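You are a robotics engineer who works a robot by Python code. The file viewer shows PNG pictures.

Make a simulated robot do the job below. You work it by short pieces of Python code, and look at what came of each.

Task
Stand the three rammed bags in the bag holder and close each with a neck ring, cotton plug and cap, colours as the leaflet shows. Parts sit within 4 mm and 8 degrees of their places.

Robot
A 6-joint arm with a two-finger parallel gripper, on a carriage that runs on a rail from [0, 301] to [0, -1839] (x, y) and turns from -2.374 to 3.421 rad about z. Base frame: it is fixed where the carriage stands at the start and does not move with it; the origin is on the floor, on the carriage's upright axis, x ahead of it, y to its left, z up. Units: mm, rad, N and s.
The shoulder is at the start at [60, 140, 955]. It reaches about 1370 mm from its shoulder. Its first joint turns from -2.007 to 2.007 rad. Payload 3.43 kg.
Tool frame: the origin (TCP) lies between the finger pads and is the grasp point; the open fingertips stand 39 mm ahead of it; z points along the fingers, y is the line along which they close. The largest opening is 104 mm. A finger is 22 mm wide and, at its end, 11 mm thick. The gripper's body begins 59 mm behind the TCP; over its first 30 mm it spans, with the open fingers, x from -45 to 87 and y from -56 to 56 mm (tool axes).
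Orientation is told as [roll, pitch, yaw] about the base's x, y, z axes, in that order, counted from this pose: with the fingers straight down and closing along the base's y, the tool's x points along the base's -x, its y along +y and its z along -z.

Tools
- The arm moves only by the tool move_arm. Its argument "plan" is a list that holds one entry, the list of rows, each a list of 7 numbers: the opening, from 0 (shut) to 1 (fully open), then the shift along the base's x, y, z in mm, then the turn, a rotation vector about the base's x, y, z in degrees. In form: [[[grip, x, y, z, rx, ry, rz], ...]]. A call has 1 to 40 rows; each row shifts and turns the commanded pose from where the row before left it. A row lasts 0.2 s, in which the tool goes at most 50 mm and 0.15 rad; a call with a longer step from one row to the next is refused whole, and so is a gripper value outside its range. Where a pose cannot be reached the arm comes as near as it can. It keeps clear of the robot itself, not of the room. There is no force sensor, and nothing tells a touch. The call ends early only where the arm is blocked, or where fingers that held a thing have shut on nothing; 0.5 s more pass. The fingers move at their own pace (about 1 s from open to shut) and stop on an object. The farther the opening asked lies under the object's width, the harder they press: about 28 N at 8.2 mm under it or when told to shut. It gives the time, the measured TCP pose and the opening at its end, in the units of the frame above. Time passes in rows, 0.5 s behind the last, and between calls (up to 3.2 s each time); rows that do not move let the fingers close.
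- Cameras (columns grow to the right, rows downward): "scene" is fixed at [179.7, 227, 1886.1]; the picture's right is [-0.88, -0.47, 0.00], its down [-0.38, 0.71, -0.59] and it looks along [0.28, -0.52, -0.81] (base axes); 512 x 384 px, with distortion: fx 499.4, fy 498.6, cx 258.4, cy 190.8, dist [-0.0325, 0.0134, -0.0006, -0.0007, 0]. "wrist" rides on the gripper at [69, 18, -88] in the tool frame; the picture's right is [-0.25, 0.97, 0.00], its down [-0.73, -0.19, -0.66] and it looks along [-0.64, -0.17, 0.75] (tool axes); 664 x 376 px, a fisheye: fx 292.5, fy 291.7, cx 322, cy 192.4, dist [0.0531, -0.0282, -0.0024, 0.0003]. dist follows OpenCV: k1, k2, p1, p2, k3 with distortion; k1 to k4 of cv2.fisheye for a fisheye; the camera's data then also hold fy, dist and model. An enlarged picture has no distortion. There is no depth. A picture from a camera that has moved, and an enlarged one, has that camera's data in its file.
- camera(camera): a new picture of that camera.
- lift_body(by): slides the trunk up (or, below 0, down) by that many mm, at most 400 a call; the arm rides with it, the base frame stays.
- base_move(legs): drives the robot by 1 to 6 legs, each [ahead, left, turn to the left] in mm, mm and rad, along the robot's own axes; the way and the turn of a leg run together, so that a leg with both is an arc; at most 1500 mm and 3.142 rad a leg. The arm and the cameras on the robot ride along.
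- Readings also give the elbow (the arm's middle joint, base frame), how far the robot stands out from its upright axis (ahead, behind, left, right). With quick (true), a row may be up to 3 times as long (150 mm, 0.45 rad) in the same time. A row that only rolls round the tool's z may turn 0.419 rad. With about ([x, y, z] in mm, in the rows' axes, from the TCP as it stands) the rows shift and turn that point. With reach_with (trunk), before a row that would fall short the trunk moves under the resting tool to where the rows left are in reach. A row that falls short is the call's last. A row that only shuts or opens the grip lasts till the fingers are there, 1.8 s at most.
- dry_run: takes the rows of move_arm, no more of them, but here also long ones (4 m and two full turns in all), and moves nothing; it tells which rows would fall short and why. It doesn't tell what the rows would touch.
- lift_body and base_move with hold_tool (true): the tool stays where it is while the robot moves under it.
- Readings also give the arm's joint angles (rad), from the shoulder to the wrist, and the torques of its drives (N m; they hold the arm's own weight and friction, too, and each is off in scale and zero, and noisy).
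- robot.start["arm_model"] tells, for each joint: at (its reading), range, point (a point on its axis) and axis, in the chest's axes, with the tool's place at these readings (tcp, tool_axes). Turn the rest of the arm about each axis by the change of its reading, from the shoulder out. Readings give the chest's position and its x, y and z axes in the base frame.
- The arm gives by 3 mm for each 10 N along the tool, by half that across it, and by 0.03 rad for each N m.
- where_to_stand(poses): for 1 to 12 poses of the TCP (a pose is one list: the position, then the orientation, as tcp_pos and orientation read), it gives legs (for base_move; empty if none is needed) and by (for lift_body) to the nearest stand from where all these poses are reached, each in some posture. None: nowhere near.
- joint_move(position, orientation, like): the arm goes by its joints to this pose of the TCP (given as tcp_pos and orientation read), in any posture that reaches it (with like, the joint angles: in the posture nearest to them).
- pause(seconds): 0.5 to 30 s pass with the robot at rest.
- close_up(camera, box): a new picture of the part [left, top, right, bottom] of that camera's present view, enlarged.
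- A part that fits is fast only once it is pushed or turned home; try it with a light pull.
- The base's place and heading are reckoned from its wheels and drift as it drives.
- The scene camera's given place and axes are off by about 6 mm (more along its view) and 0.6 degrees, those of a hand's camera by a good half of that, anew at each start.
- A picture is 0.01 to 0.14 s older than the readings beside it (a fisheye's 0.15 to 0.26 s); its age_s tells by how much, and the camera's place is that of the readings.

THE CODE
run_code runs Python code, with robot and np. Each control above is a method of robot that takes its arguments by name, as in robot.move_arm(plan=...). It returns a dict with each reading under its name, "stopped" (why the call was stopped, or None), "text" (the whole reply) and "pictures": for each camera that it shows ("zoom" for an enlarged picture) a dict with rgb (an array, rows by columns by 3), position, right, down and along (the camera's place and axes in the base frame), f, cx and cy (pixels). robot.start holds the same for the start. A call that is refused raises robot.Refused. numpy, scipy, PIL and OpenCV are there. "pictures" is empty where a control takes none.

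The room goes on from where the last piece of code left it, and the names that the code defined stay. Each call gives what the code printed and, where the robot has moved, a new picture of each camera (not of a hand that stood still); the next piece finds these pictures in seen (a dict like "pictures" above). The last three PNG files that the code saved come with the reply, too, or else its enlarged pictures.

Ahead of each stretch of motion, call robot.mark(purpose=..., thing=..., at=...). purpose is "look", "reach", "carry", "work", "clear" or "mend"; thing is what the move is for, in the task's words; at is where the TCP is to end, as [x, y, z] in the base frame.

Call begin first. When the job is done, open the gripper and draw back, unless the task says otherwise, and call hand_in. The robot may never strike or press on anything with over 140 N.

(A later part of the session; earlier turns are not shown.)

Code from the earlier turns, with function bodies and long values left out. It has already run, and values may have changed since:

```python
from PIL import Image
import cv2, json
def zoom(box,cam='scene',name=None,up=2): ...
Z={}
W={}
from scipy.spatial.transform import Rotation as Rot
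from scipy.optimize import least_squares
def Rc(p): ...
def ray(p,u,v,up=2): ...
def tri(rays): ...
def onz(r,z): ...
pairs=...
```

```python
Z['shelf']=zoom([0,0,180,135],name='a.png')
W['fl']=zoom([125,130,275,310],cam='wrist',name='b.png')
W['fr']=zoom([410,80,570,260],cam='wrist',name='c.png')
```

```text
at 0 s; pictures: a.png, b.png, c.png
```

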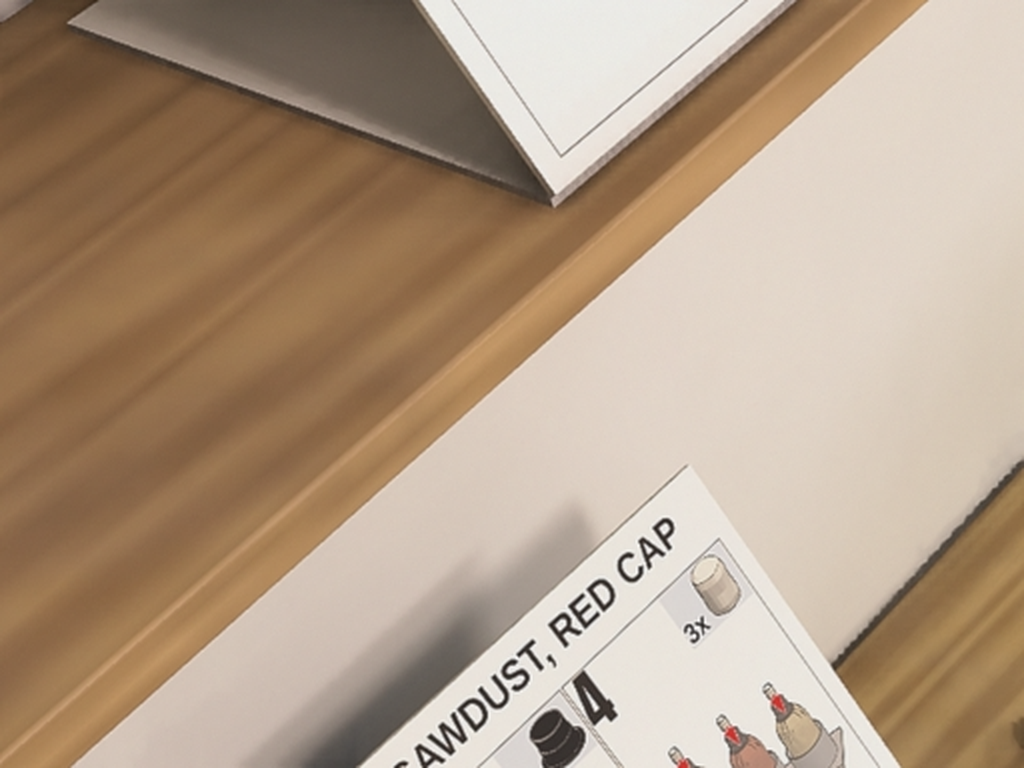

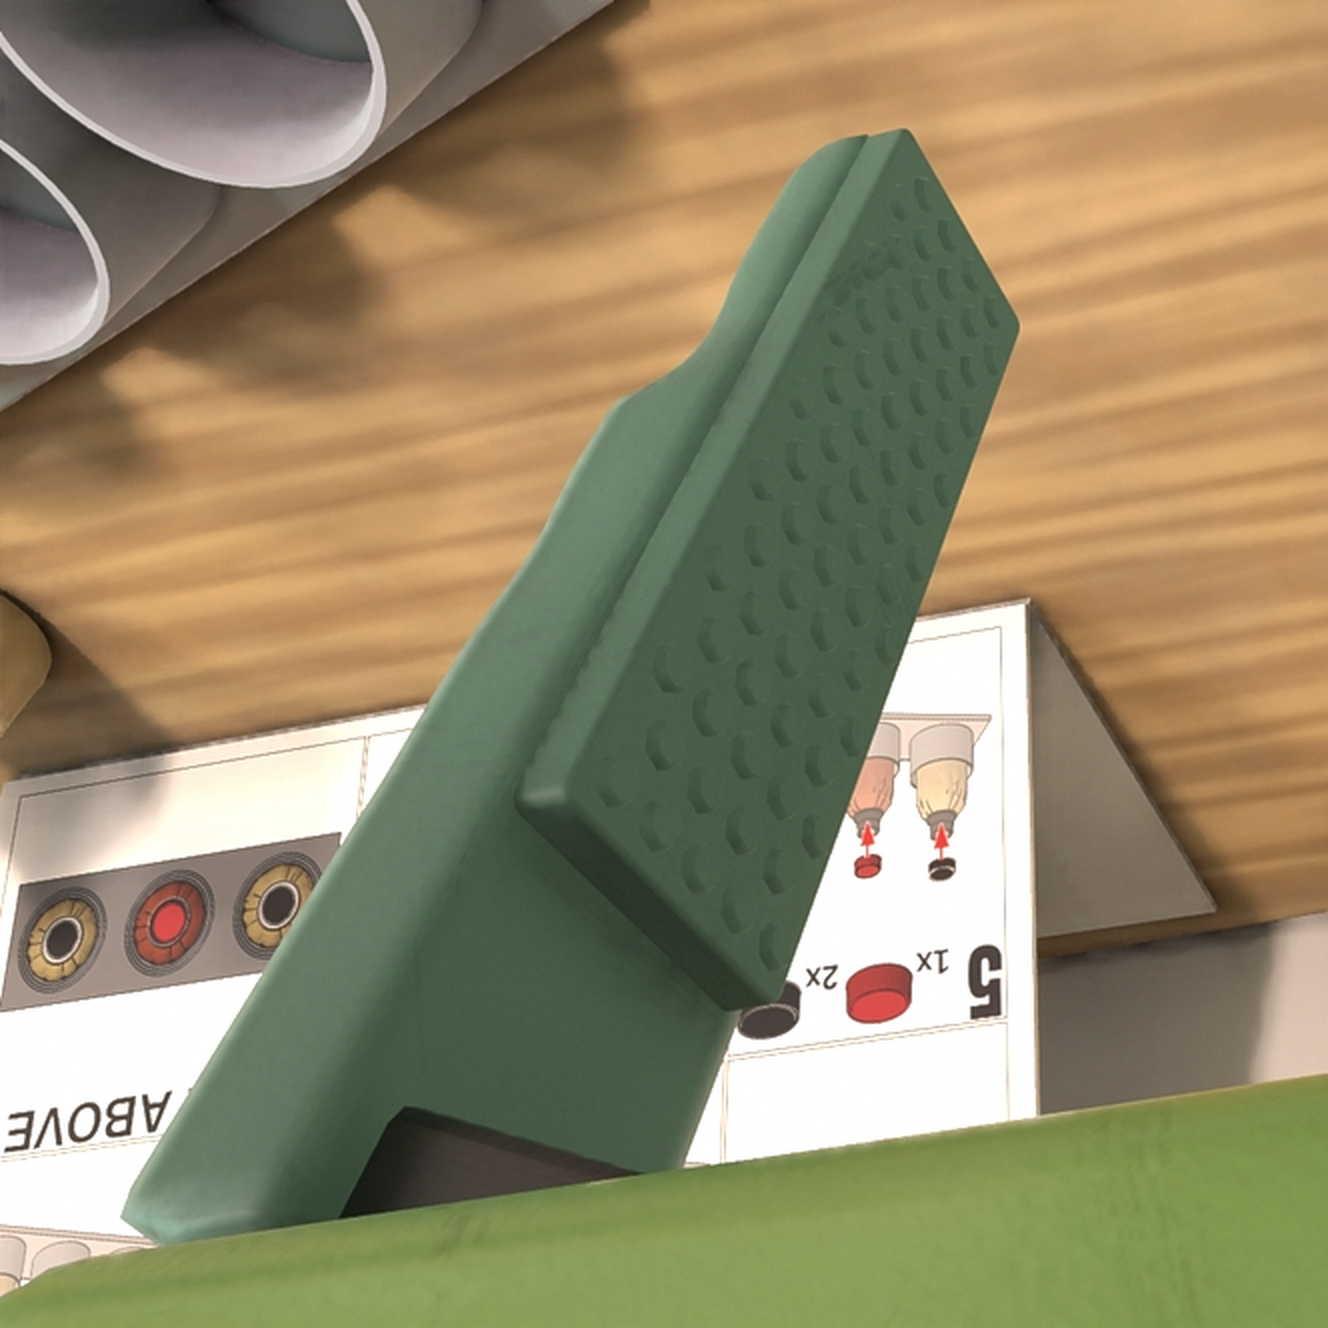

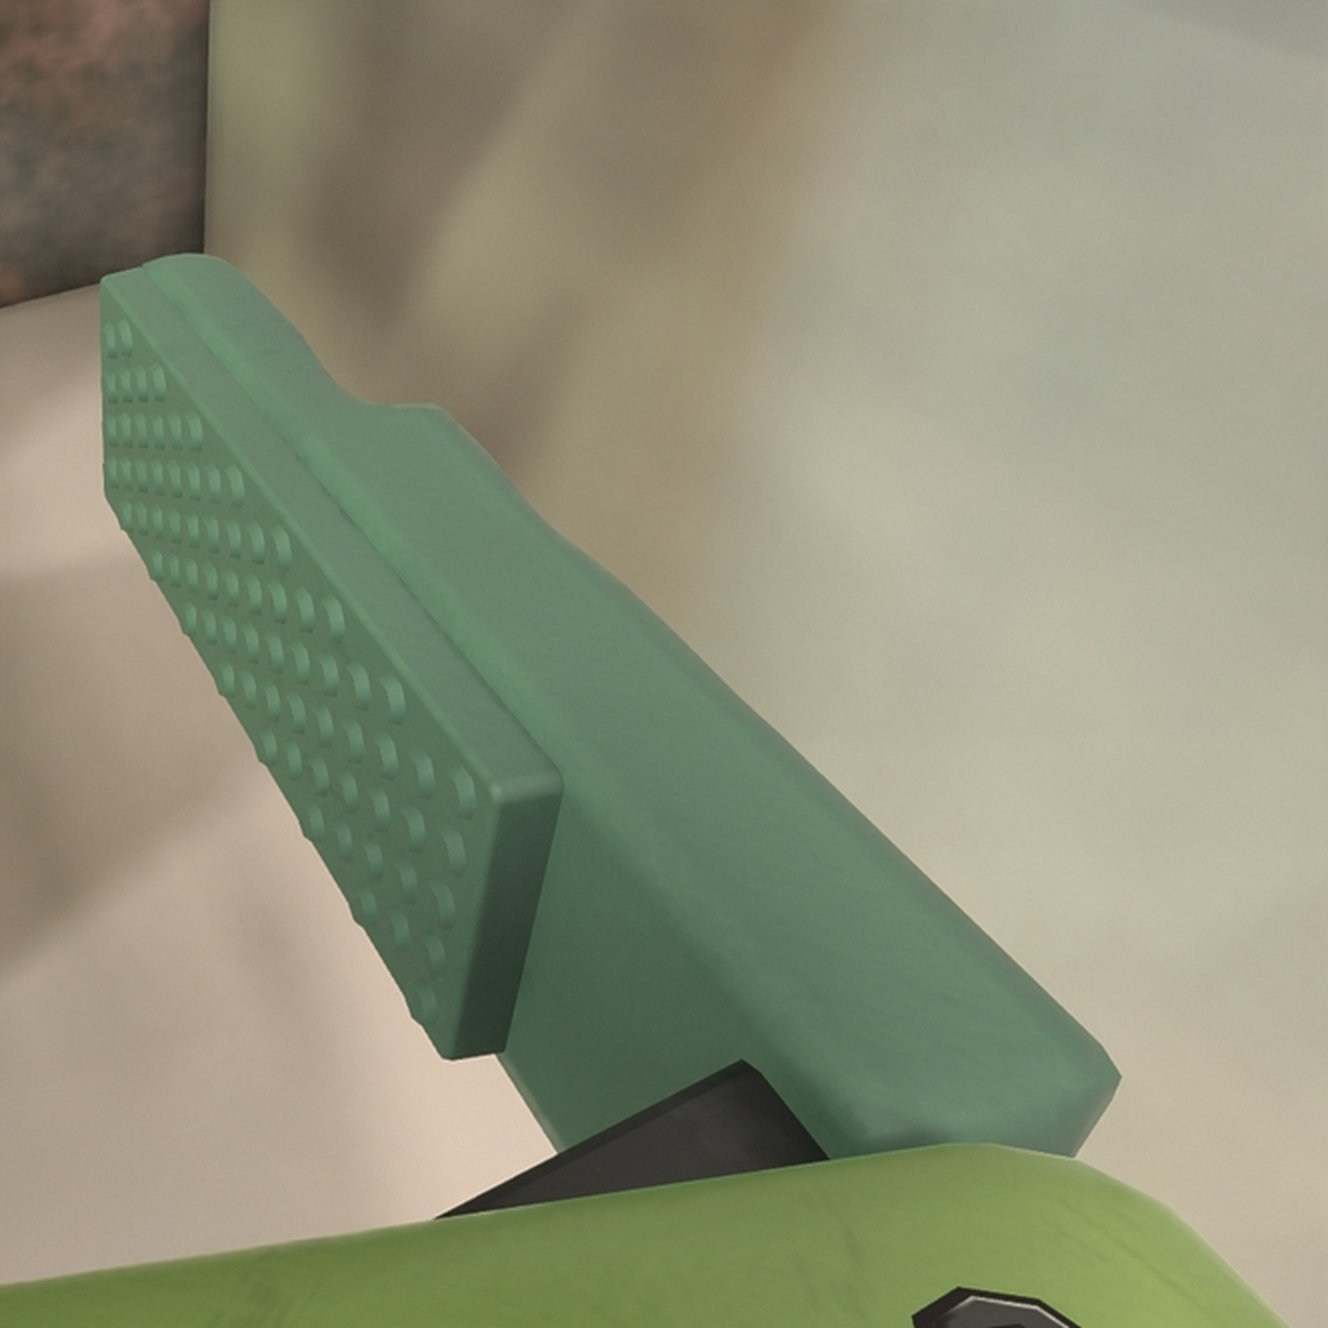

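```python
def onplane(r,ax,val):
    o,d=r; return o+d*(val-o[ax])/d[ax]
pb=onz(ray(Z['shelf'],930,565),868);print('table back',pb)
for wx in (pb[0],pb[0]+20):
    j=onplane(ray(Z['shelf'],20,13),0,wx);print('junction',j,'front',onz(ray(Z['shelf'],440,370),j[2]))
    print(' under',onplane(ray(Z['shelf'],500,385),0,onz(ray(Z['shelf'],440,370),j[2])[0]))
print('leaflet corner',onz(ray(W['bags'],1116,640),870), onz(ray(W['fl'],1030,600),870),onz(ray(W['fl'],1215,910),870))
print('leaflet top',onplane(ray(Z['shelf'],688,466),1,onz(ray(W['bags'],1116,640),870)[1]))
R0=np.diag([-1.,1,-1])
def Rtool(o): return Rot.from_euler('xyz',o).as_matrix()@R0
st=robot.start
def totool(r,st):
    R=Rtool(st['orientation']);return R.T@(r[0]-np.array(st['tcp_pos'])),R.T@r[1]
for nm,p,y,pts in (('L',W['fl'],-52,[(908,128),(1021,328),(567,800),(778,1003)]),('R',W['fr'],52,[(101,278),(105,497),(497,795),(450,1060)])):
    for q in pts: print(nm,onplane(totool(ray(p,*q),st),1,y))
print(totool(ray(W['fl'],0,0),st)[0])
for q in [(620,400),(820,150),(545,525),(470,635),(125,1215)]: print('outerL',onplane(totool(ray(W['fl'],*q),st),0,11))
for q in [(435,405),(225,260),(560,535),(1120,1075)]: print('outerR',onplane(totool(ray(W['fr'],*q),st),0,11))
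print('tan2',onz(ray(Z['tan2'],538,129),1003))
print('ringA',onz(ray(Z['red'],614,281),896),'ringB',onz(ray(Z['red'],719,61),896),'plugC',onz(ray(Z['red'],192,336),890))
Z['cap3']=zoom([160,105,246,169],name='a.png')
```

```text
table back [ 934.54 -601.42  868.  ]
junction [ 934.54 -249.63 1388.28] front [ 709.79 -178.97 1388.28]
 under [ 709.79 -196.45 1370.34]
junction [ 954.54 -262.25 1375.09] front [ 723.83 -189.72 1375.09]
 under [ 723.83 -207.67 1356.68]
leaflet corner [ 715.43 -394.21  870.  ] [722.92  19.06 870.  ] [907.27  12.73 870.  ]
leaflet top [ 862.73 -394.21 1125.05]
L [  6.75 -52.    37.59]
L [-14.33 -52.    37.44]
L [  6.39 -52.   -30.23]
L [-14.62 -52.   -29.83]
R [ 6.51 52.   39.91]
R [-14.56  52.    39.66]
R [  7.49  52.   -29.76]
R [-12.52  52.   -30.33]
[ 66.91  17.4  -88.97]
outerL [ 11.   -59.15  -0.1 ]
outerL [ 11.   -54.49  28.54]
outerL [ 11.   -59.   -11.89]
outerL [ 11.   -59.56 -20.7 ]
outerL [ 11.   -58.81 -53.94]
outerR [11.   61.78  1.47]
outerR [11.   58.02 28.26]
outerR [ 11.    61.56 -14.42]
outerR [ 11.    62.13 -52.84]
tan2 [ 515.83 -803.21 1003.  ]
ringA [ 618.8  -566.25  896.  ] ringB [ 630.93 -644.53  896.  ] plugC [ 703.74 -506.97  890.  ]
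at 0 s; pictures: a.png
```

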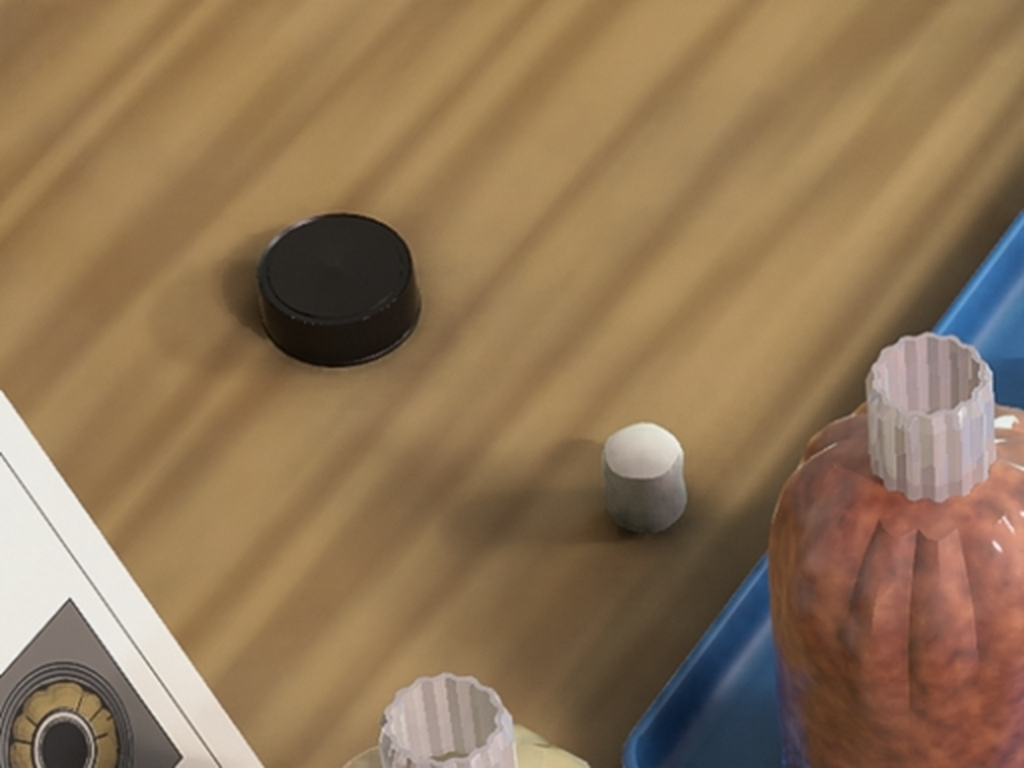

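```python
from scipy.ndimage import map_coordinates, gaussian_filter
CAL={'scene':np.zeros(6),'wrist':np.zeros(6)}
def kind(p): return 'scene' if p['position'][2]>1800 else 'wrist'
def campose(p,cal=None):
    c=(cal or CAL)[kind(p)]
    if '_R' not in p: p['_R']=Rc(p)
    R=p['_R']
    return np.array(p['position'],float)+R@c[:3], R@Rot.from_rotvec(c[3:]).as_matrix()
def proj(p,P,cal=None):
    o,R=campose(p,cal);q=(np.atleast_2d(P)-o)@R
    if p.get('model')=='fisheye':
        r=np.hypot(q[:,0],q[:,1]);th=np.arctan2(r,q[:,2]);k=p['dist']
        td=th*(1+k[0]*th**2+k[1]*th**4+k[2]*th**6+k[3]*th**8)
        return np.c_[p['cx']+p['f']*td*q[:,0]/r,p['cy']+p['fy']*td*q[:,1]/r]
    x=q[:,0]/q[:,2];y=q[:,1]/q[:,2]
    if p.get('model')=='radial':
        r2=x*x+y*y;s=1+p['dist'][0]*r2+p['dist'][1]*r2*r2;x=x*s;y=y*s
    return np.c_[p['cx']+p['f']*x,p['cy']+p.get('fy',p['f'])*y]
def ray(p,u,v,up=2,cal=None):
    u=(u+0.5)/up-0.5; v=(v+0.5)/up-0.5
    o,R=campose(p,cal);d=R@np.array([(u-p['cx'])/p['f'],(v-p['cy'])/p['f'],1.0])
    return o,d/np.linalg.norm(d)
def rays(p,uv,cal=None):
    o,R=campose(p,cal);d=np.c_[(uv[:,0]-p['cx'])/p['f'],(uv[:,1]-p['cy'])/p['f'],np.ones(len(uv))]@R.T
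    return o,d
def circ(c,r,n=120,a=None):
    if a is None:a=np.linspace(0,2*np.pi,n,endpoint=False)
    return np.array(c,float)+r*np.c_[np.cos(a),np.sin(a),0*a]
def backz(p,uv,z,cal=None):
    o,d=rays(p,uv,cal);return o+d*((z-o[2])/d[:,2])[:,None]
def fit2(P,r=None):
    c0=P[:,:2].mean(0)
    A=np.c_[2*(P[:,:2]-c0),np.ones(len(P))];s=np.linalg.lstsq(A,((P[:,:2]-c0)**2).sum(1),rcond=None)[0]
    x0=[*(c0+s[:2]),np.sqrt(s[2]+s[0]**2+s[1]**2)]
    f=lambda x:np.hypot(P[:,0]-x[0],P[:,1]-x[1])-(x[2] if r is None else r)
    s=least_squares(f,x0,loss='cauchy',f_scale=0.15);x=s.x.copy()
    if r is not None:x[2]=r
    return x,f(s.x)
def samp(img,xy):
    return np.stack([map_coordinates(img[...,k],[xy[...,1],xy[...,0]],order=1,mode='nearest') for k in range(3)],-1)
def edges(p,c,r,w=4,sign=0,arc=None,n=120,iters=3,fixr=False):
    # sign +1: brighter outward; arc in degrees relative to the direction toward the camera
    img=gaussian_filter(p['rgb'].astype(float),(0.7,0.7,0));c=np.array(c,float)
    o,_=campose(p);a0=np.arctan2(o[1]-c[1],o[0]-c[0])
    if arc is None:a=np.linspace(0,2*np.pi,n,endpoint=False)
    else:
        arcs=np.array(arc,float).reshape(-1,2);a=np.concatenate([a0+np.radians(np.arange(x,y,360/n)) for x,y in arcs])
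    for it in range(iters):
        u=proj(p,circ(c,r,a=a));t=proj(p,circ(c,r,a=a+1e-3))-u;nn=np.c_[t[:,1],-t[:,0]];nn/=np.linalg.norm(nn,axis=1)[:,None]
        out=proj(p,circ(c,r+.1,a=a))-u;nn*=np.sign((nn*out).sum(1))[:,None]
        s=np.arange(-w,w+.01,.1);xy=u[:,None]+s[None,:,None]*nn[:,None]
        g=samp(img,xy+.6*nn[:,None])-samp(img,xy-.6*nn[:,None])
        g=np.linalg.norm(g,axis=-1) if sign==0 else sign*g.mean(-1)
        i=g.argmax(1);uv=xy[np.arange(len(a)),i];H,Wd=img.shape[:2]
        ok=(i>0)&(i<len(s)-1)&(g.max(1)>2.5)&(uv[:,0]>2)&(uv[:,1]>2)&(uv[:,0]<Wd-3)&(uv[:,1]<H-3);uv=uv[ok]
        x,res=fit2(backz(p,uv,c[2]),r if fixr else None);c[:2]=x[:2];r=x[2];w=max(1.8,w*.55)
    k=np.abs(res)<max(3*np.median(np.abs(res))*1.48,0.05)
    return dict(p=p,uv=uv[k],c=c,r=r,rms=res[k].std(),n=int(k.sum()))
def show(p,name,circles=(),pts=(),up=2,gamma=1.0,lines=()):
    im=(255*(p['rgb']/255.)**gamma).astype(np.uint8)
    im=np.ascontiguousarray(cv2.resize(im,None,fx=up,fy=up,interpolation=cv2.INTER_CUBIC))
    for c,r in circles:
        u=(proj(p,circ(c,r,72))+.5)*up-.5
        for q in u: cv2.circle(im,(int(q[0]*16),int(q[1]*16)),14,(0,255,0),-1,cv2.LINE_AA,4)
    for L in lines:
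        u=(proj(p,np.array(L,float))+.5)*up-.5
        cv2.polylines(im,[(u*16).astype(np.int32)],False,(255,255,0),1,cv2.LINE_AA,4)
    for uv in pts:
        for q in (uv+.5)*up-.5: cv2.circle(im,(int(q[0]*16),int(q[1]*16)),16,(255,0,255),-1,cv2.LINE_AA,4)
    Image.fromarray(im).save(name)
def look(P,rad,cam='wrist',name=None,up=2):
    full=robot.camera(camera=cam)['pictures'][cam]
    P=np.array(P,float);o,R=campose(full);d=(P-o)/np.linalg.norm(P-o)
    e1=np.cross(d,R[:,1]);e1/=np.linalg.norm(e1);e2=np.cross(d,e1)
    a=np.linspace(0,2*np.pi,16);u=proj(full,P+rad*(np.outer(np.cos(a),e1)+np.outer(np.sin(a),e2)))
    H,Wd=full['rgb'].shape[:2]
    box=[max(0,np.floor(u[:,0].min())),max(0,np.floor(u[:,1].min())),min(Wd,np.ceil(u[:,0].max())),min(H,np.ceil(u[:,1].max()))]
    return zoom(box,cam,name,up)
OBS=[]
def rep(k,e): print(k,e['c'],'r %.2f rms %.2f n %d'%(e['r'],e['rms'],e['n']))
cups={'cup1':[452,-44.4,930],'cup2':[481.6,-148.1,930],'cup3':[510.4,-251,930]}
for (k,c),nm in zip(cups.items(),'abc'):
    Z[k]=look(np.array(c)-[0,0,20],68,'scene')
    e=edges(Z[k],c,40.5,w=10,sign=-1,arc=[-180,180]);rep(k+' out',e)
    e2=edges(Z[k],e['c'],e['r']-2.7,w=4,sign=1);rep(k+' in',e2)
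    show(Z[k],nm+'.png',pts=[e['uv'],e2['uv']])
```

```text
cup1 out [454.26 -45.24 930.  ] r 43.36 rms 0.09 n 106
cup1 in [454.15 -45.88 930.  ] r 40.24 rms 0.27 n 78
cup2 out [ 483.06 -148.26  930.  ] r 43.32 rms 0.09 n 107
cup2 in [ 483.02 -148.35  930.  ] r 40.71 rms 0.13 n 72
cup3 out [ 511.73 -251.17  930.  ] r 43.27 rms 0.09 n 107
cup3 in [ 511.69 -251.18  930.  ] r 40.74 rms 0.11 n 79
at 0 s; pictures: a.png, b.png, c.png
```

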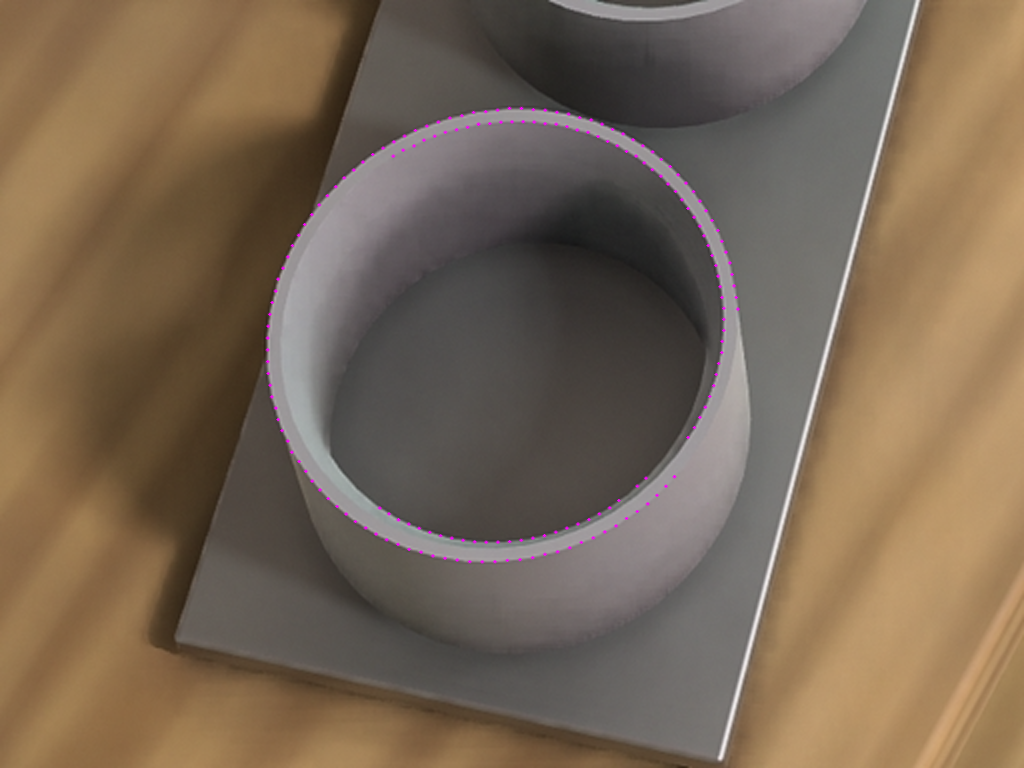

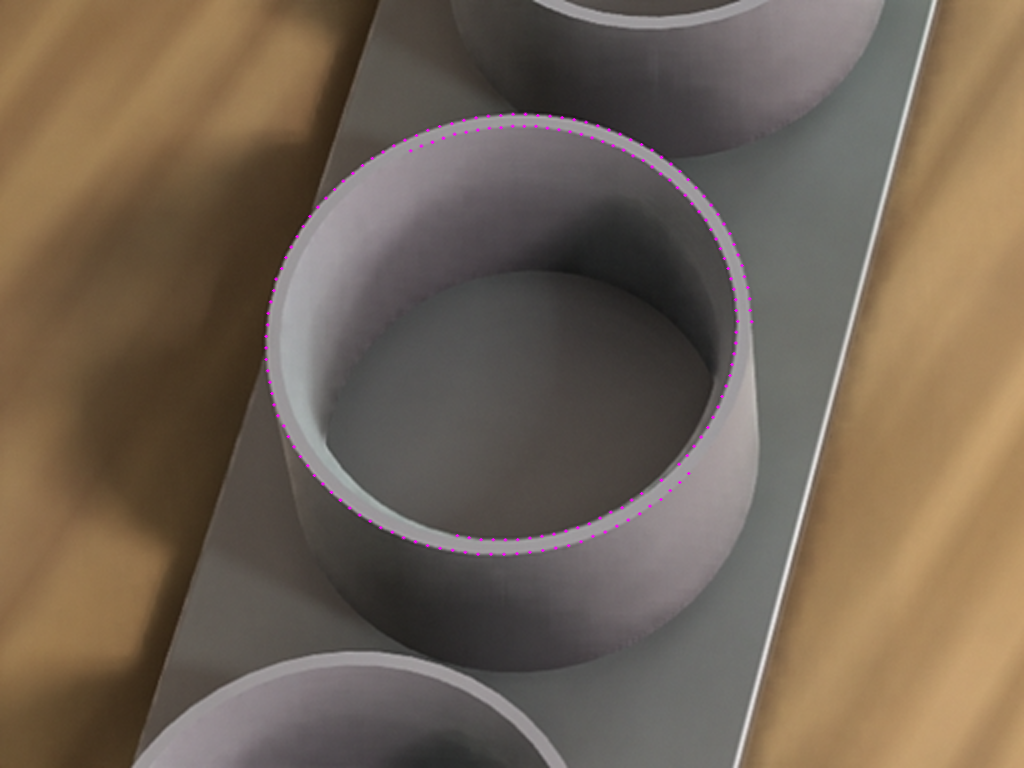

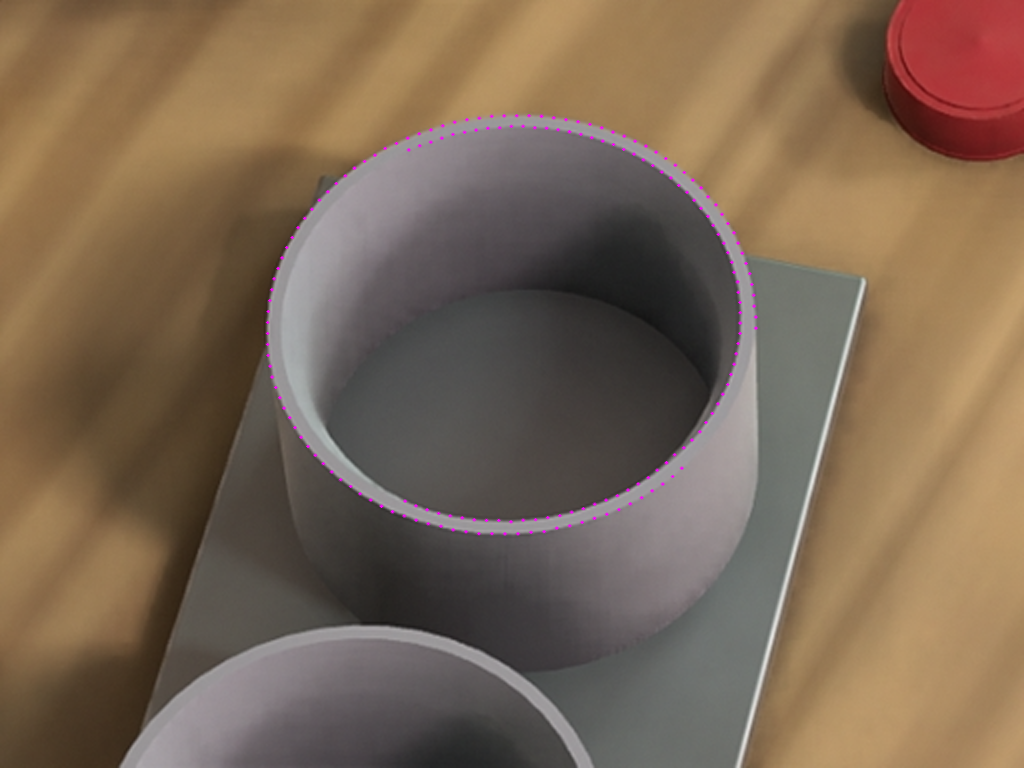

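```python
OBS=[]
def addobs(name,e,pose):
    OBS.append(dict(name=name,p=e['p'],uv=e['uv'],pose=pose));rep(name+'@'+str(pose),e)
def tile(items,name,sz=440,gamma=0.7):
    ims=[]
    for p,circles,pts in items:
        show(p,'/tmp/t.bmp',circles,pts,gamma=gamma);im=Image.open('/tmp/t.bmp').copy()
        if im.width>im.height: x=(im.width-im.height)//2;im=im.crop((x,0,x+im.height,im.height))
        ims.append(im.resize((sz,sz),Image.LANCZOS))
    nc=min(3,len(ims));nr=(len(ims)+nc-1)//nc;T=Image.new('RGB',(nc*sz,nr*sz))
    for i,im in enumerate(ims):T.paste(im,((i%nc)*sz,(i//nc)*sz))
    T.save(name)
F={'cup1':[454.2,-45.2,930,43.3],'cup2':[483,-148.3,930,43.3],'cup3':[511.7,-251.2,930,43.3],
'ringA':[618.8,-566.25,896,14.5],'ringB':[630.9,-644.5,896,14.5],'ringC':[454.1,-646.9,896,14.5],
'capR':[479.2,-371.6,881,17.5],'capK1':[414.8,-378,880,17.5],'capK2':[*onz(ray(Z['cap3'],336,268),881),17.5]}
print(F['capK2'])
items=[]
for k,f in F.items():
    if k not in Z: Z[k]=look(np.array(f[:3])-[0,0,8],45,'scene')
    e=edges(Z[k],f[:3],f[3],w=5,sign=-1 if k.startswith('cup') else 0,arc=None if not k.startswith('cap') else [80,280])
    addobs(k,e,'S');items.append((Z[k],[(e['c'],e['r'])],[e['uv']]))
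tile(items[3:],'a.png')
items=[]
for k in ['cup1','cup2','cup3','ringC','capR','capK1','capK2']:
    f=F[k];W[k]=look(f[:3],f[3]*1.2+12)
    e=edges(W[k],f[:3],f[3],w=14 if k.startswith('cup') else 8,sign=-1 if k.startswith('cup') else 0,arc=None if not k.startswith('cap') else [80,280],iters=4)
    addobs(k,e,0);items.append((W[k],[(e['c'],e['r'])],[e['uv']]))
tile(items,'b.png')
```

```text
[np.float64(800.2678290825306), np.float64(-529.1072857486266), np.float64(881.0), 17.5]
cup1@S [454.25 -45.23 930.  ] r 43.35 rms 0.08 n 106
cup2@S [ 483.05 -148.25  930.  ] r 43.32 rms 0.07 n 104
cup3@S [ 511.73 -251.18  930.  ] r 43.26 rms 0.10 n 107
ringA@S [ 618.77 -566.22  896.  ] r 15.37 rms 0.08 n 98
ringB@S [ 630.75 -644.72  896.  ] r 15.34 rms 0.10 n 107
ringC@S [ 454.27 -646.8   896.  ] r 15.39 rms 0.08 n 93
capR@S [ 480.06 -371.93  881.  ] r 17.77 rms 0.06 n 67
capK1@S [ 414.66 -377.17  880.  ] r 17.92 rms 0.07 n 67
capK2@S [ 800.49 -528.69  881.  ] r 17.89 rms 0.08 n 65
cup1@0 [453.12 -43.47 930.  ] r 42.54 rms 0.13 n 116
cup2@0 [ 481.52 -145.37  930.  ] r 42.70 rms 0.18 n 117
cup3@0 [ 509.97 -247.65  930.  ] r 42.77 rms 0.20 n 118
ringC@0 [ 454.96 -649.1   896.  ] r 13.90 rms 0.06 n 116
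capR@0 [ 479.75 -372.61  881.  ] r 17.58 rms 0.07 n 66
capK1@0 [ 415.  -378.8  880. ] r 17.65 rms 0.07 n 62
capK2@0 [ 799.17 -532.27  881.  ] r 17.73 rms 0.11 n 65
at 0 s; pictures: a.png, b.png
```

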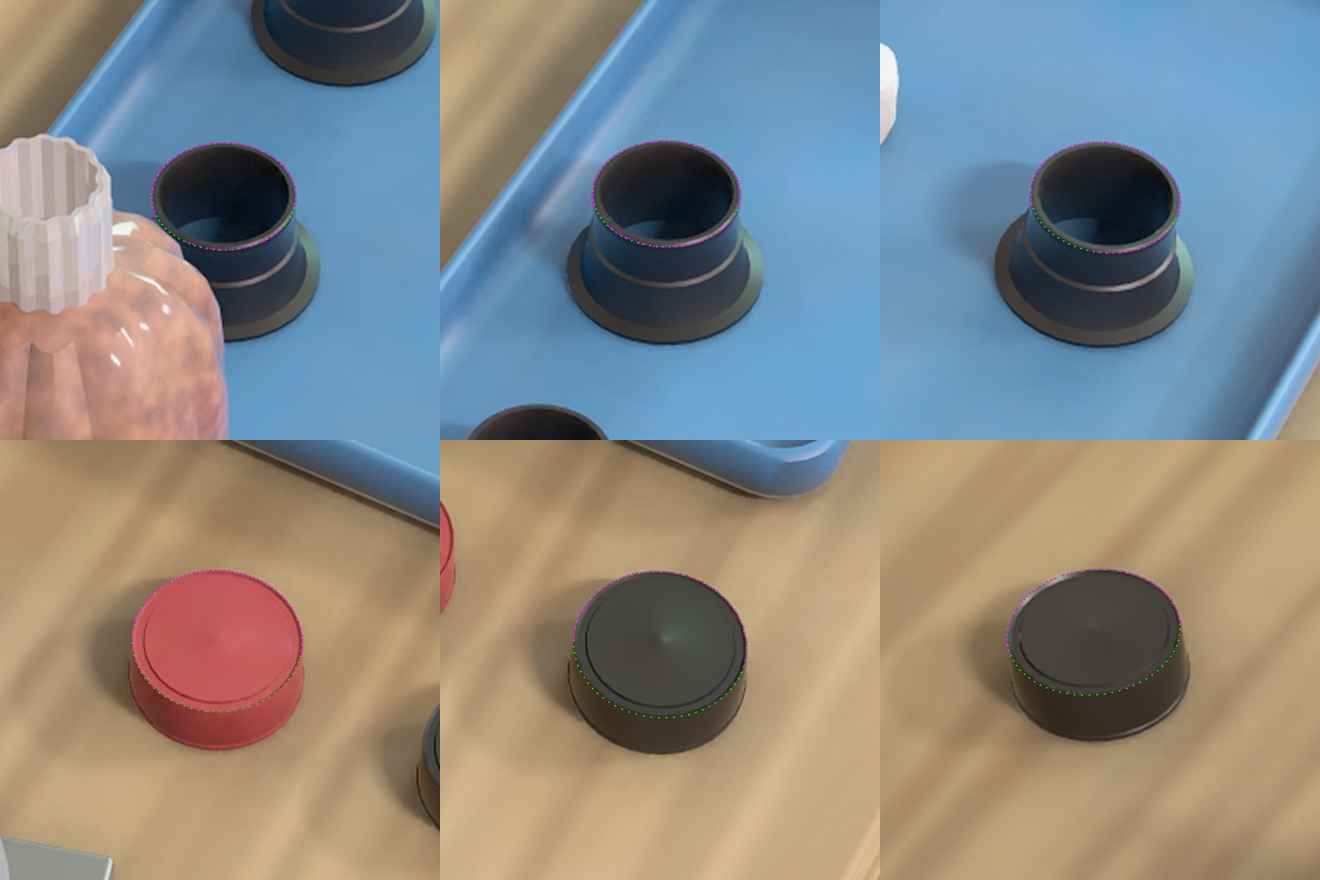

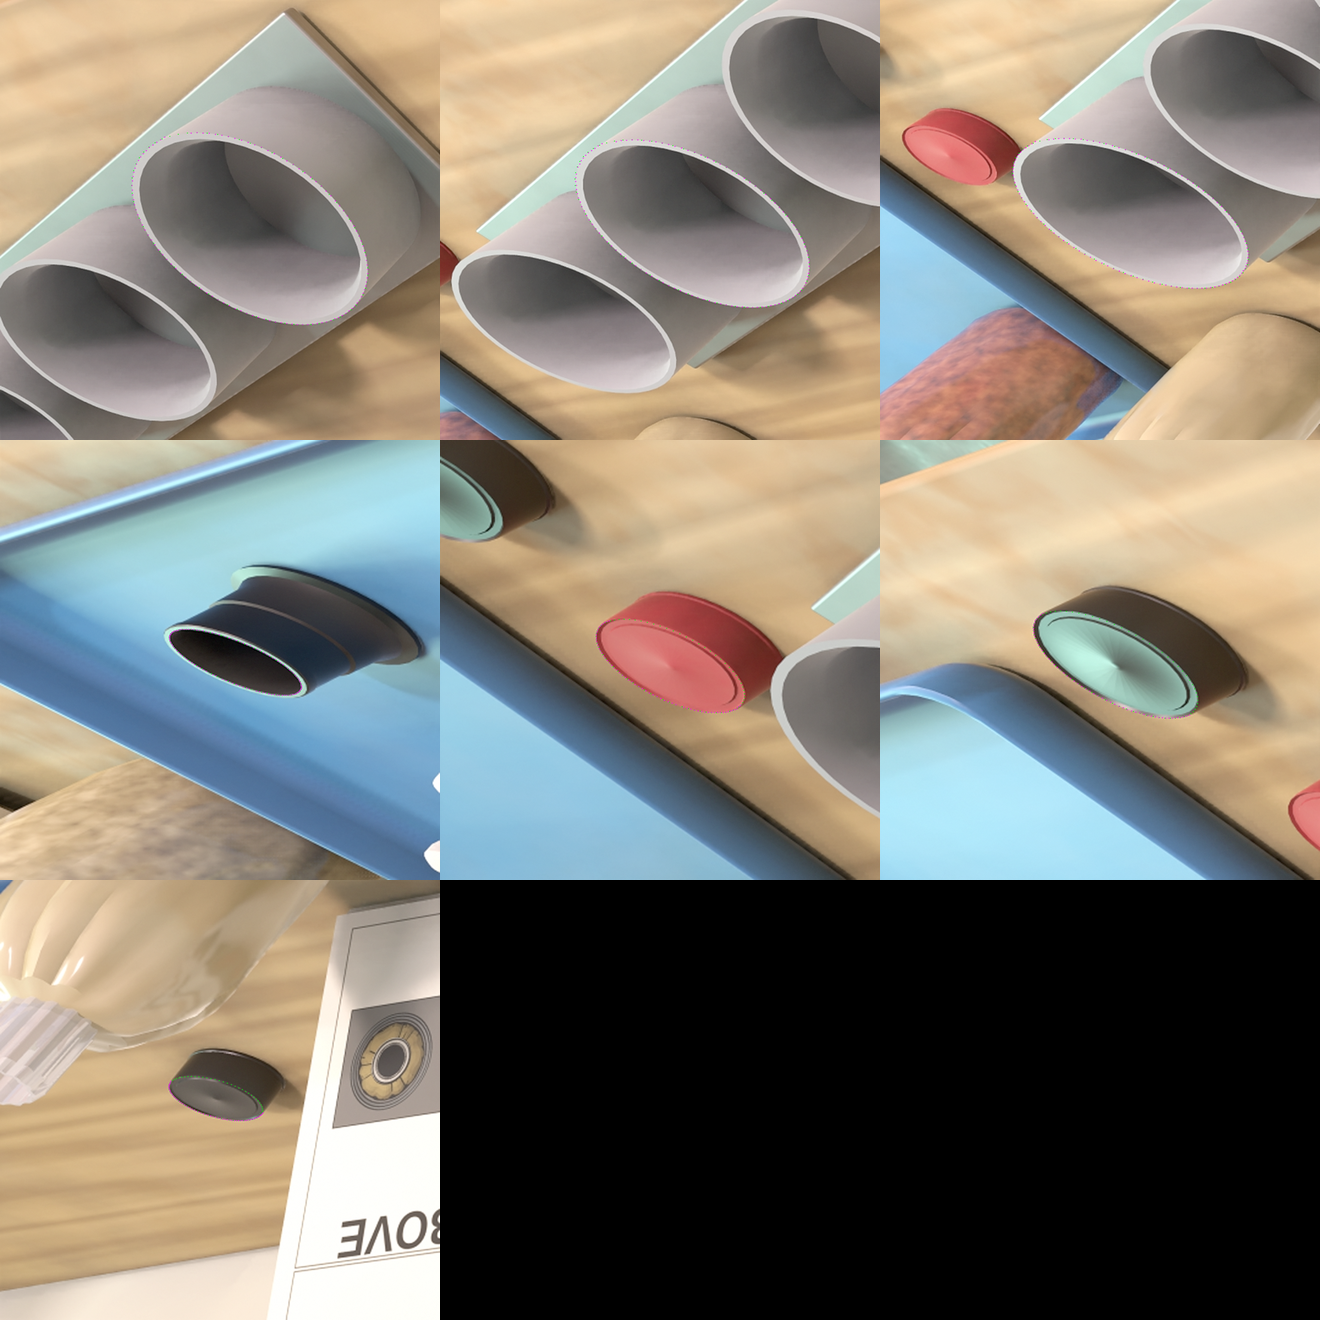

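```python
for o in OBS:
    o['var']=''
    if o['name']=='ringC' and o['pose']==0:o['var']='in'
def addobs(name,e,pose,var=''):
    OBS.append(dict(name=name,p=e['p'],uv=e['uv'],pose=pose,var=var));rep(name+var+'@'+str(pose),e)
def typ(n):
    for t in ('cup','ring','cap','neck','plug'):
        if n.startswith(t): return t if t in('cup','ring','cap') else n
    return n
ZT={'cup':930.,'ring':896.,'cap':881.};RT={'cup':43.,'ring':15.3,'ringin':13.9,'cap':17.8}
PADS=[]
for p,sy,pts in ((W['fl'],-1,[(908,128),(1021,328),(567,800),(778,1003)]),(W['fr'],1,[(101,278),(105,497),(497,795),(450,1060)])):
    for q,(sx,zi) in zip(pts,[(1,1),(-1,1),(1,0),(-1,0)]): PADS.append((p,st,q,sx,sy,zi))
def BA(verbose=True,spos=0.25,srot=0.0012):
    global CAL,PO,PADG
    names=sorted({o['name'] for o in OBS});poses=sorted({o['pose'] for o in OBS if o['pose']!='S'})
    zk=sorted({typ(n) for n in names});rk=sorted({typ(o['name'])+o['var'] for o in OBS})
    x0=np.r_[CAL['scene'],CAL['wrist'],10.6,-30,38.6,0.4,[ZT[k] for k in zk],[RT[k] for k in rk],np.ravel([F[n][:2] for n in names]),np.zeros(6*len(poses))]
    def un(x):
        i=16;zt=dict(zip(zk,x[i:i+len(zk)]));i+=len(zk);rt=dict(zip(rk,x[i:i+len(rk)]));i+=len(rk)
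        xy=dict(zip(names,x[i:i+2*len(names)].reshape(-1,2)));i+=2*len(names)
        return x[:6],x[6:12],x[12:16],zt,rt,xy,dict(zip(poses,x[i:].reshape(-1,6)))
    def f(x,det=False):
        cs,cw,pg,zt,rt,xy,po=un(x);res=[cs/np.array([4,4,7,.007,.007,.007]),cw/np.array([3,3,4,.005,.005,.005]),(pg-[10.6,-30,38.6,.4])/[.5,2,.5,.5]]
        for k in po:res.append(po[k]/np.array([spos]*3+[srot]*3))
        for o in OBS:
            cal={'scene':cs,'wrist':cw+(po[o['pose']] if o['pose']!='S' else 0)};t=typ(o['name'])
            P=backz(o['p'],o['uv'],zt[t],cal);r=np.hypot(*(P[:,:2]-xy[o['name']]).T)-rt[t+o['var']]
            if det and np.sqrt((r**2).mean())>0.16:print('  ',o['name'],o['pose'],'rms %.2f mean %.2f'%(np.sqrt((r**2).mean()),r.mean()))
            res.append(r/0.12*np.sqrt(8/len(r)))
        for p,s,q,sx,sy,zi in PADS:
            o_,d=totool(ray(p,*q,cal={'wrist':cw}),s);P=np.array([sx*pg[0],sy*(s['gripper_width']/2+pg[3]),pg[1+zi]])
            res.append(np.cross(P-o_,d)/0.3)
        return np.concatenate(res)
    s=least_squares(f,x0,x_scale='jac',loss='soft_l1');cs,cw,PADG,zt,rt,xy,PO=un(s.x)
    sd=un(np.sqrt(np.diag(np.linalg.inv(s.jac.T@s.jac))))
    CAL['scene']=cs;CAL['wrist']=cw;ZT.update(zt);RT.update(rt)
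    for n in names:F[n]=[*xy[n],zt[typ(n)],RT[typ(n)]]
    if verbose:
        f(s.x,True);m=np.array([1,1,1,1e3,1e3,1e3])
        print('scene',cs*m,'wrist',cw*m,'+-',sd[1]*m,'pad',PADG)
        print({k:round(float(v),2) for k,v in rt.items()})
        for n in names:print(n,np.array(F[n]),'+-',sd[5][n],round(sd[3][typ(n)],2))
        for k in PO:print('pose',k,PO[k]*m)
BA()
cur=np.array(st['tcp_pos'])
tg=[[642,-348,1060],[642,-348,970],[454,-45,1050],[516,-803,1060],[516,-803,970],[800,-529,908],[415,-378,908]]
rows=[];
for t in tg: rows.append([1,*(np.array(t)-cur),0,0,0]);cur=np.array(t,float)
print(robot.dry_run(plan=[[[float(v) for v in r] for r in rows]])['text'])
```

```text
scene [ 0.12  2.89  0.96  2.46  9.2  -0.06] wrist [-1.13 -1.97 -2.95  5.45  1.15  7.57] +- [0.31 0.46 1.31 1.32 2.1  1.83] pad [ 10.52 -30.08  38.58   0.36]
{'cap': 18.06, 'cup': 43.94, 'ring': 15.6, 'ringin': 14.05}
capK1 [ 407.76 -390.19  867.47   18.06] +- [2.08 7.04] 4.67
capK2 [ 797.3  -545.44  867.47   18.06] +- [5.26 8.82] 4.67
capR [ 474.11 -385.45  867.47   18.06] +- [2.39 7.01] 4.67
cup1 [450.28 -54.36 914.68  43.94] +- [1.64 3.59] 4.19
cup2 [ 478.98 -159.15  914.68   43.94] +- [2.   4.66] 4.19
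cup3 [ 507.56 -263.9   914.68   43.94] +- [2.38 5.74] 4.19
ringA [ 614.04 -583.67  882.12   15.6 ] +- [3.73 9.13] 4.56
ringB [ 625.92 -663.65  882.12   15.6 ] +- [3.95 9.98] 4.56
ringC [ 447.23 -665.7   882.12   15.6 ] +- [2.87 9.95] 4.56
pose 0 [-0.    0.01 -0.    0.13 -0.02 -0.18]
would fall short: row 1, 2, 3, 4, 5, 6, 7 (row 1: the arm would meet the robot's body; short by 293.0 mm and 0.0 rad; no clear posture reaches the last pose from here; it does with the tool turned by [0.367, -0.367, 0.0] rad about the base axes; with reach_with the robot looks for a place from which the rows are in reach)
at 0 s; pictures: scene, wrist
```

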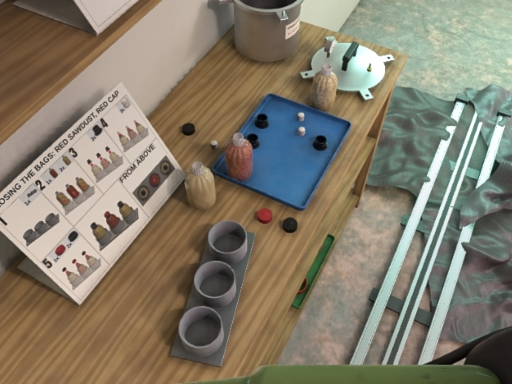

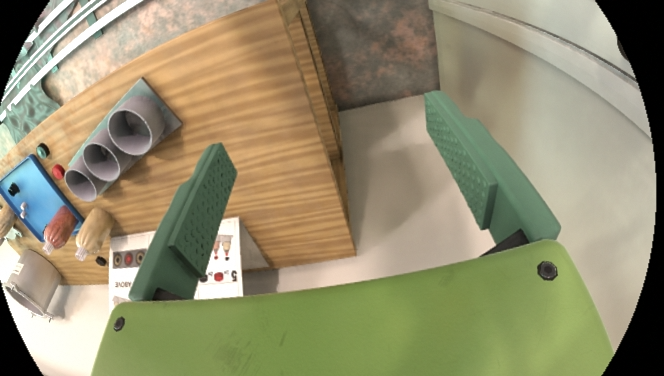

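```python
def dry(tg,rot=(0,0,0)):
    cur=np.array(st['tcp_pos']);rows=[]
    for i,t in enumerate(tg): rows.append([1,*(np.array(t)-cur),*(rot if i==0 else (0,0,0))]);cur=np.array(t,float)
    return robot.dry_run(plan=[[[float(v) for v in r] for r in rows]])['text']
for t in [[454,-45,1050],[480,-150,1050],[510,-255,1050],[642,-348,1060],[642,-348,970],[800,-529,908],[415,100,1198],[415,-100,1198],[415,-300,1198]]:
    print(t,dry([t]))
P=[[642,-348,1060],[642,-348,960],[452,-50,1090],[452,-50,960],[516,-810,1090],[516,-810,960],[800,-535,900],[412,-380,900],[450,-655,910]]
print(robot.where_to_stand(poses=[[*p,0,0,0] for p in P])['text'])
for p in P: print(p,robot.where_to_stand(poses=[[*p,0,0,0]])['text'])
```

```text
[454, -45, 1050] would fall short: row 1 (row 1: the arm would meet the robot's body; short by 8.0 mm and 0.0 rad; no clear posture reaches the last pose from here; it does with the tool turned by [-0.262, 0.0, 0.0] rad about the base axes; with reach_with the robot looks for a place from which the rows are in reach)
[480, -150, 1050] would fall short: row 1 (row 1: the arm would meet the robot's body; short by 115.0 mm and 0.0 rad; no clear posture reaches the last pose from here; it does with the tool turned by [-0.524, 0.0, 0.0] rad about the base axes; with reach_with the robot looks for a place from which the rows are in reach)
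[510, -255, 1050] would fall short: row 1 (row 1: the arm would meet the robot's body; short by 220.0 mm and 0.0 rad; no clear posture reaches the last pose from here; with reach_with the robot looks for a place from which the rows are in reach)
[642, -348, 1060] would fall short: row 1 (row 1: the arm would meet the robot's body; short by 293.0 mm and 0.0 rad; no clear posture reaches the last pose from here; with reach_with the robot looks for a place from which the rows are in reach)
[642, -348, 970] would fall short: row 1 (row 1: the arm would meet the robot's body; short by 304.0 mm and 0.0 rad; no clear posture reaches the last pose from here; with reach_with the robot looks for a place from which the rows are in reach)
[800, -529, 908] would fall short: row 1 (row 1: the arm would meet the robot's body; short by 498.0 mm and 0.0 rad; no clear posture reaches the last pose from here; with reach_with the robot looks for a place from which the rows are in reach)
[415, 100, 1198] every row is in reach
[415, -100, 1198] would fall short: row 1 (row 1: the arm would meet the robot's body; short by 81.0 mm and 0.0 rad; no clear posture reaches the last pose from here; it does with the tool turned by [-0.524, 0.0, 0.0] rad about the base axes; with reach_with the robot looks for a place from which the rows are in reach)
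[415, -300, 1198] would fall short: row 1 (row 1: the arm would meet the robot's body; short by 280.0 mm and 0.0 rad; no clear posture reaches the last pose from here; with reach_with the robot looks for a place from which the rows are in reach)
legs: None
by: None
[642, -348, 1060] legs: [[0.0, 0.0, -0.262]]
by: 0.0
[642, -348, 960] legs: [[0.0, 0.0, -0.262]]
by: 0.0
[452, -50, 1090] legs: [[0.0, -75.2, 0.0]]
by: 0.0
[452, -50, 960] legs: [[0.0, 0.0, -0.262]]
by: 0.0
[516, -810, 1090] legs: [[-0.1, -225.2, 0.0], [0.0, 0.0, 0.262]]
by: 100.0
[516, -810, 960] legs: [[-0.1, -225.2, 0.0], [0.0, 0.0, 0.262]]
by: 0.0
[800, -535, 900] legs: [[0.0, -150.0, 0.0], [0.0, 0.0, -0.262]]
by: 0.0
[412, -380, 900] legs: [[0.0, 0.0, 0.262]]
by: 0.0
[450, -655, 910] legs: [[0.0, 0.0, 0.262]]
by: 0.0
at 0 s; pictures: scene, wrist
```

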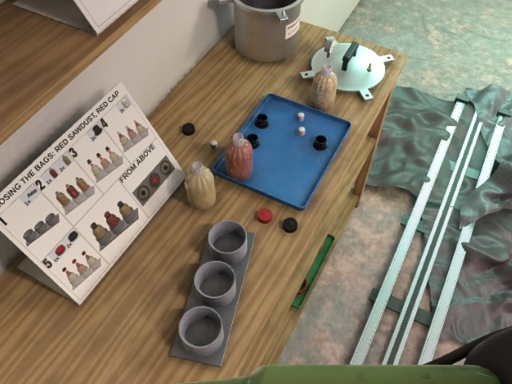

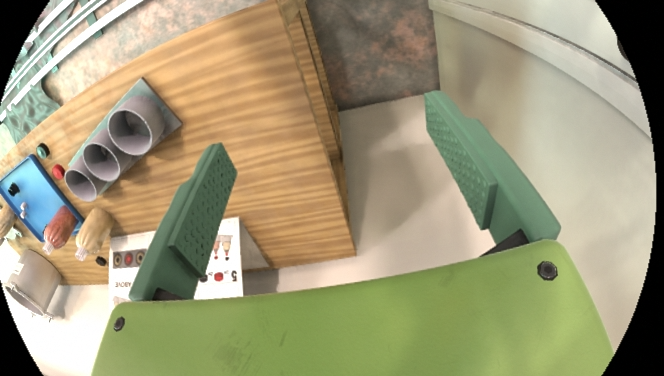

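```python
for r,z in ((450,1050),(700,950),(1020,1090)):
    for az in (0,20,-20,30,45,60,75,-45,-66,-75):
        t=[60+r*np.cos(np.radians(az)),140+r*np.sin(np.radians(az)),z]
        print(r,z,az,dry([t])[:210])
for sub in ([0,1,2,3],[0,1,2,3,6],[0,1,2,3,6,7],[0,1,2,3,6,7,8],[2,3,5],[2,3,4],[0,1,4,5,6,7,8]):
    print(sub,robot.where_to_stand(poses=[[*P[i],0,0,0] for i in sub])['text'].replace('\n',' '))
```

```text
450 1050 0 every row is in reach
450 1050 20 every row is in reach
450 1050 -20 every row is in reach
450 1050 30 would fall short: row 1 (row 1: the arm would meet the robot's body; short by 122.0 mm and 0.0 rad; no clear posture reaches the last pose from here; it does with the tool turned by [0.192, 0.192, 0.0] rad abou
450 1050 45 would fall short: row 1 (row 1: the arm would meet the robot's body; short by 211.0 mm and 0.0 rad; no clear posture reaches the last pose from here; with reach_with the robot looks for a place from which the r
450 1050 60 would fall short: row 1 (row 1: the arm would meet the robot's body; short by 298.0 mm and 0.0 rad; no clear posture reaches the last pose from here; it does with the tool turned by [0.0, -0.262, 0.0] rad about
450 1050 75 would fall short: row 1 (row 1: the arm would meet the robot's body; short by 387.0 mm and 0.0 rad; another posture of the arm reaches the last pose; with reach_with the robot looks for a place from which the r
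450 1050 -45 would fall short: row 1 (row 1: the arm would meet the robot's body; short by 178.0 mm and 0.0 rad; no clear posture reaches the last pose from here; with reach_with the robot looks for a place from which the r
450 1050 -66 would fall short: row 1 (row 1: the arm would meet the robot's body; short by 495.0 mm and 0.0 rad; another posture of the arm reaches the last pose; with reach_with the robot looks for a place from which the r
450 1050 -75 would fall short: row 1 (row 1: the arm would meet the robot's body; short by 558.0 mm and 0.0 rad; another posture of the arm reaches the last pose; with reach_with the robot looks for a place from which the r
700 950 0 every row is in reach
700 950 20 every row is in reach
700 950 -20 every row is in reach
700 950 30 would fall short: row 1 (row 1: the arm would meet the robot's body; short by 322.0 mm and 0.0 rad; no clear posture reaches the last pose from here; it does with the tool turned by [0.367, 0.367, 0.0] rad abou
700 950 45 would fall short: row 1 (row 1: the arm would meet the robot's body; short by 424.0 mm and 0.0 rad; no clear posture reaches the last pose from here; with reach_with the robot looks for a place from which the r
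700 950 60 would fall short: row 1 (row 1: the arm would meet the robot's body; short by 505.0 mm and 0.0 rad; no clear posture reaches the last pose from here; it does with the tool turned by [0.0, -0.524, 0.0] rad about
700 950 75 would fall short: row 1 (row 1: the arm would meet the robot's body; short by 596.0 mm and 0.0 rad; another posture of the arm reaches the last pose; with reach_with the robot looks for a place from which the r
700 950 -45 would fall short: row 1 (row 1: the arm would meet the robot's body; short by 331.0 mm and 0.0 rad; no clear posture reaches the last pose from here; with reach_with the robot looks for a place from which the r
700 950 -66 would fall short: row 1 (row 1: the arm would meet the robot's body; short by 518.0 mm and 0.0 rad; another posture of the arm reaches the last pose; with reach_with the robot looks for a place from which the r
700 950 -75 would fall short: row 1 (row 1: the arm would meet the robot's body; short by 579.0 mm and 0.0 rad; another posture of the arm reaches the last pose; with reach_with the robot looks for a place from which the r
1020 1090 0 every row is in reach
1020 1090 20 every row is in reach
1020 1090 -20 every row is in reach
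1020 1090 30 would fall short: row 1 (row 1: the arm would meet the robot's body; short by 549.0 mm and 0.0 rad; no clear posture reaches the last pose from here; with reach_with the robot looks for a place from which the r
1020 1090 45 would fall short: row 1 (row 1: the arm would meet the robot's body; short by 661.0 mm and 0.0 rad; no clear posture reaches the last pose from here; with reach_with the robot looks for a place from which the r
1020 1090 60 would fall short: row 1 (row 1: the arm would meet the robot's body; short by 744.0 mm and 0.0 rad; no clear posture reaches the last pose from here; it does with the tool turned by [0.0, -0.524, 0.0] rad about
1020 1090 75 would fall short: row 1 (row 1: the arm would meet the robot's body; short by 838.0 mm and 0.0 rad; another posture of the arm reaches the last pose; with reach_with the robot looks for a place from which the r
1020 1090 -45 would fall short: row 1 (row 1: the arm would meet the robot's body; short by 537.0 mm and 0.0 rad; no clear posture reaches the last pose from here; with reach_with the robot looks for a place from which the r
1020 1090 -66 would fall short: row 1 (row 1: the arm would meet the robot's body; short by 769.0 mm and 0.0 rad; another posture of the arm reaches the last pose; with reach_with the robot looks for a place from which the r
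1020 1090 -75 would fall short: row 1 (row 1: the arm would meet the robot's body; short by 842.0 mm and 0.0 rad; another posture of the arm reaches the last pose; with reach_with the robot looks for a place from which the r
[0, 1, 2, 3] legs: [[0.0, 0.0, -0.262]] by: 0.0
[0, 1, 2, 3, 6] legs: [[0.0, 0.0, -0.524]] by: 0.0
[0, 1, 2, 3, 6, 7] legs: [[0.0, 0.0, -0.524]] by: 0.0
[0, 1, 2, 3, 6, 7, 8] legs: None by: None
[2, 3, 5] legs: [[-0.1, -375.2, 0.0], [0.0, 0.0, 0.262]] by: 0.0
[2, 3, 4] legs: [[-0.1, -375.2, 0.0], [0.0, 0.0, 0.262]] by: 0.0
[0, 1, 4, 5, 6, 7, 8] legs: [[-0.1, -300.2, 0.0], [0.0, 0.0, -0.524]] by: 400.0
at 0 s; pictures: scene, wrist
```

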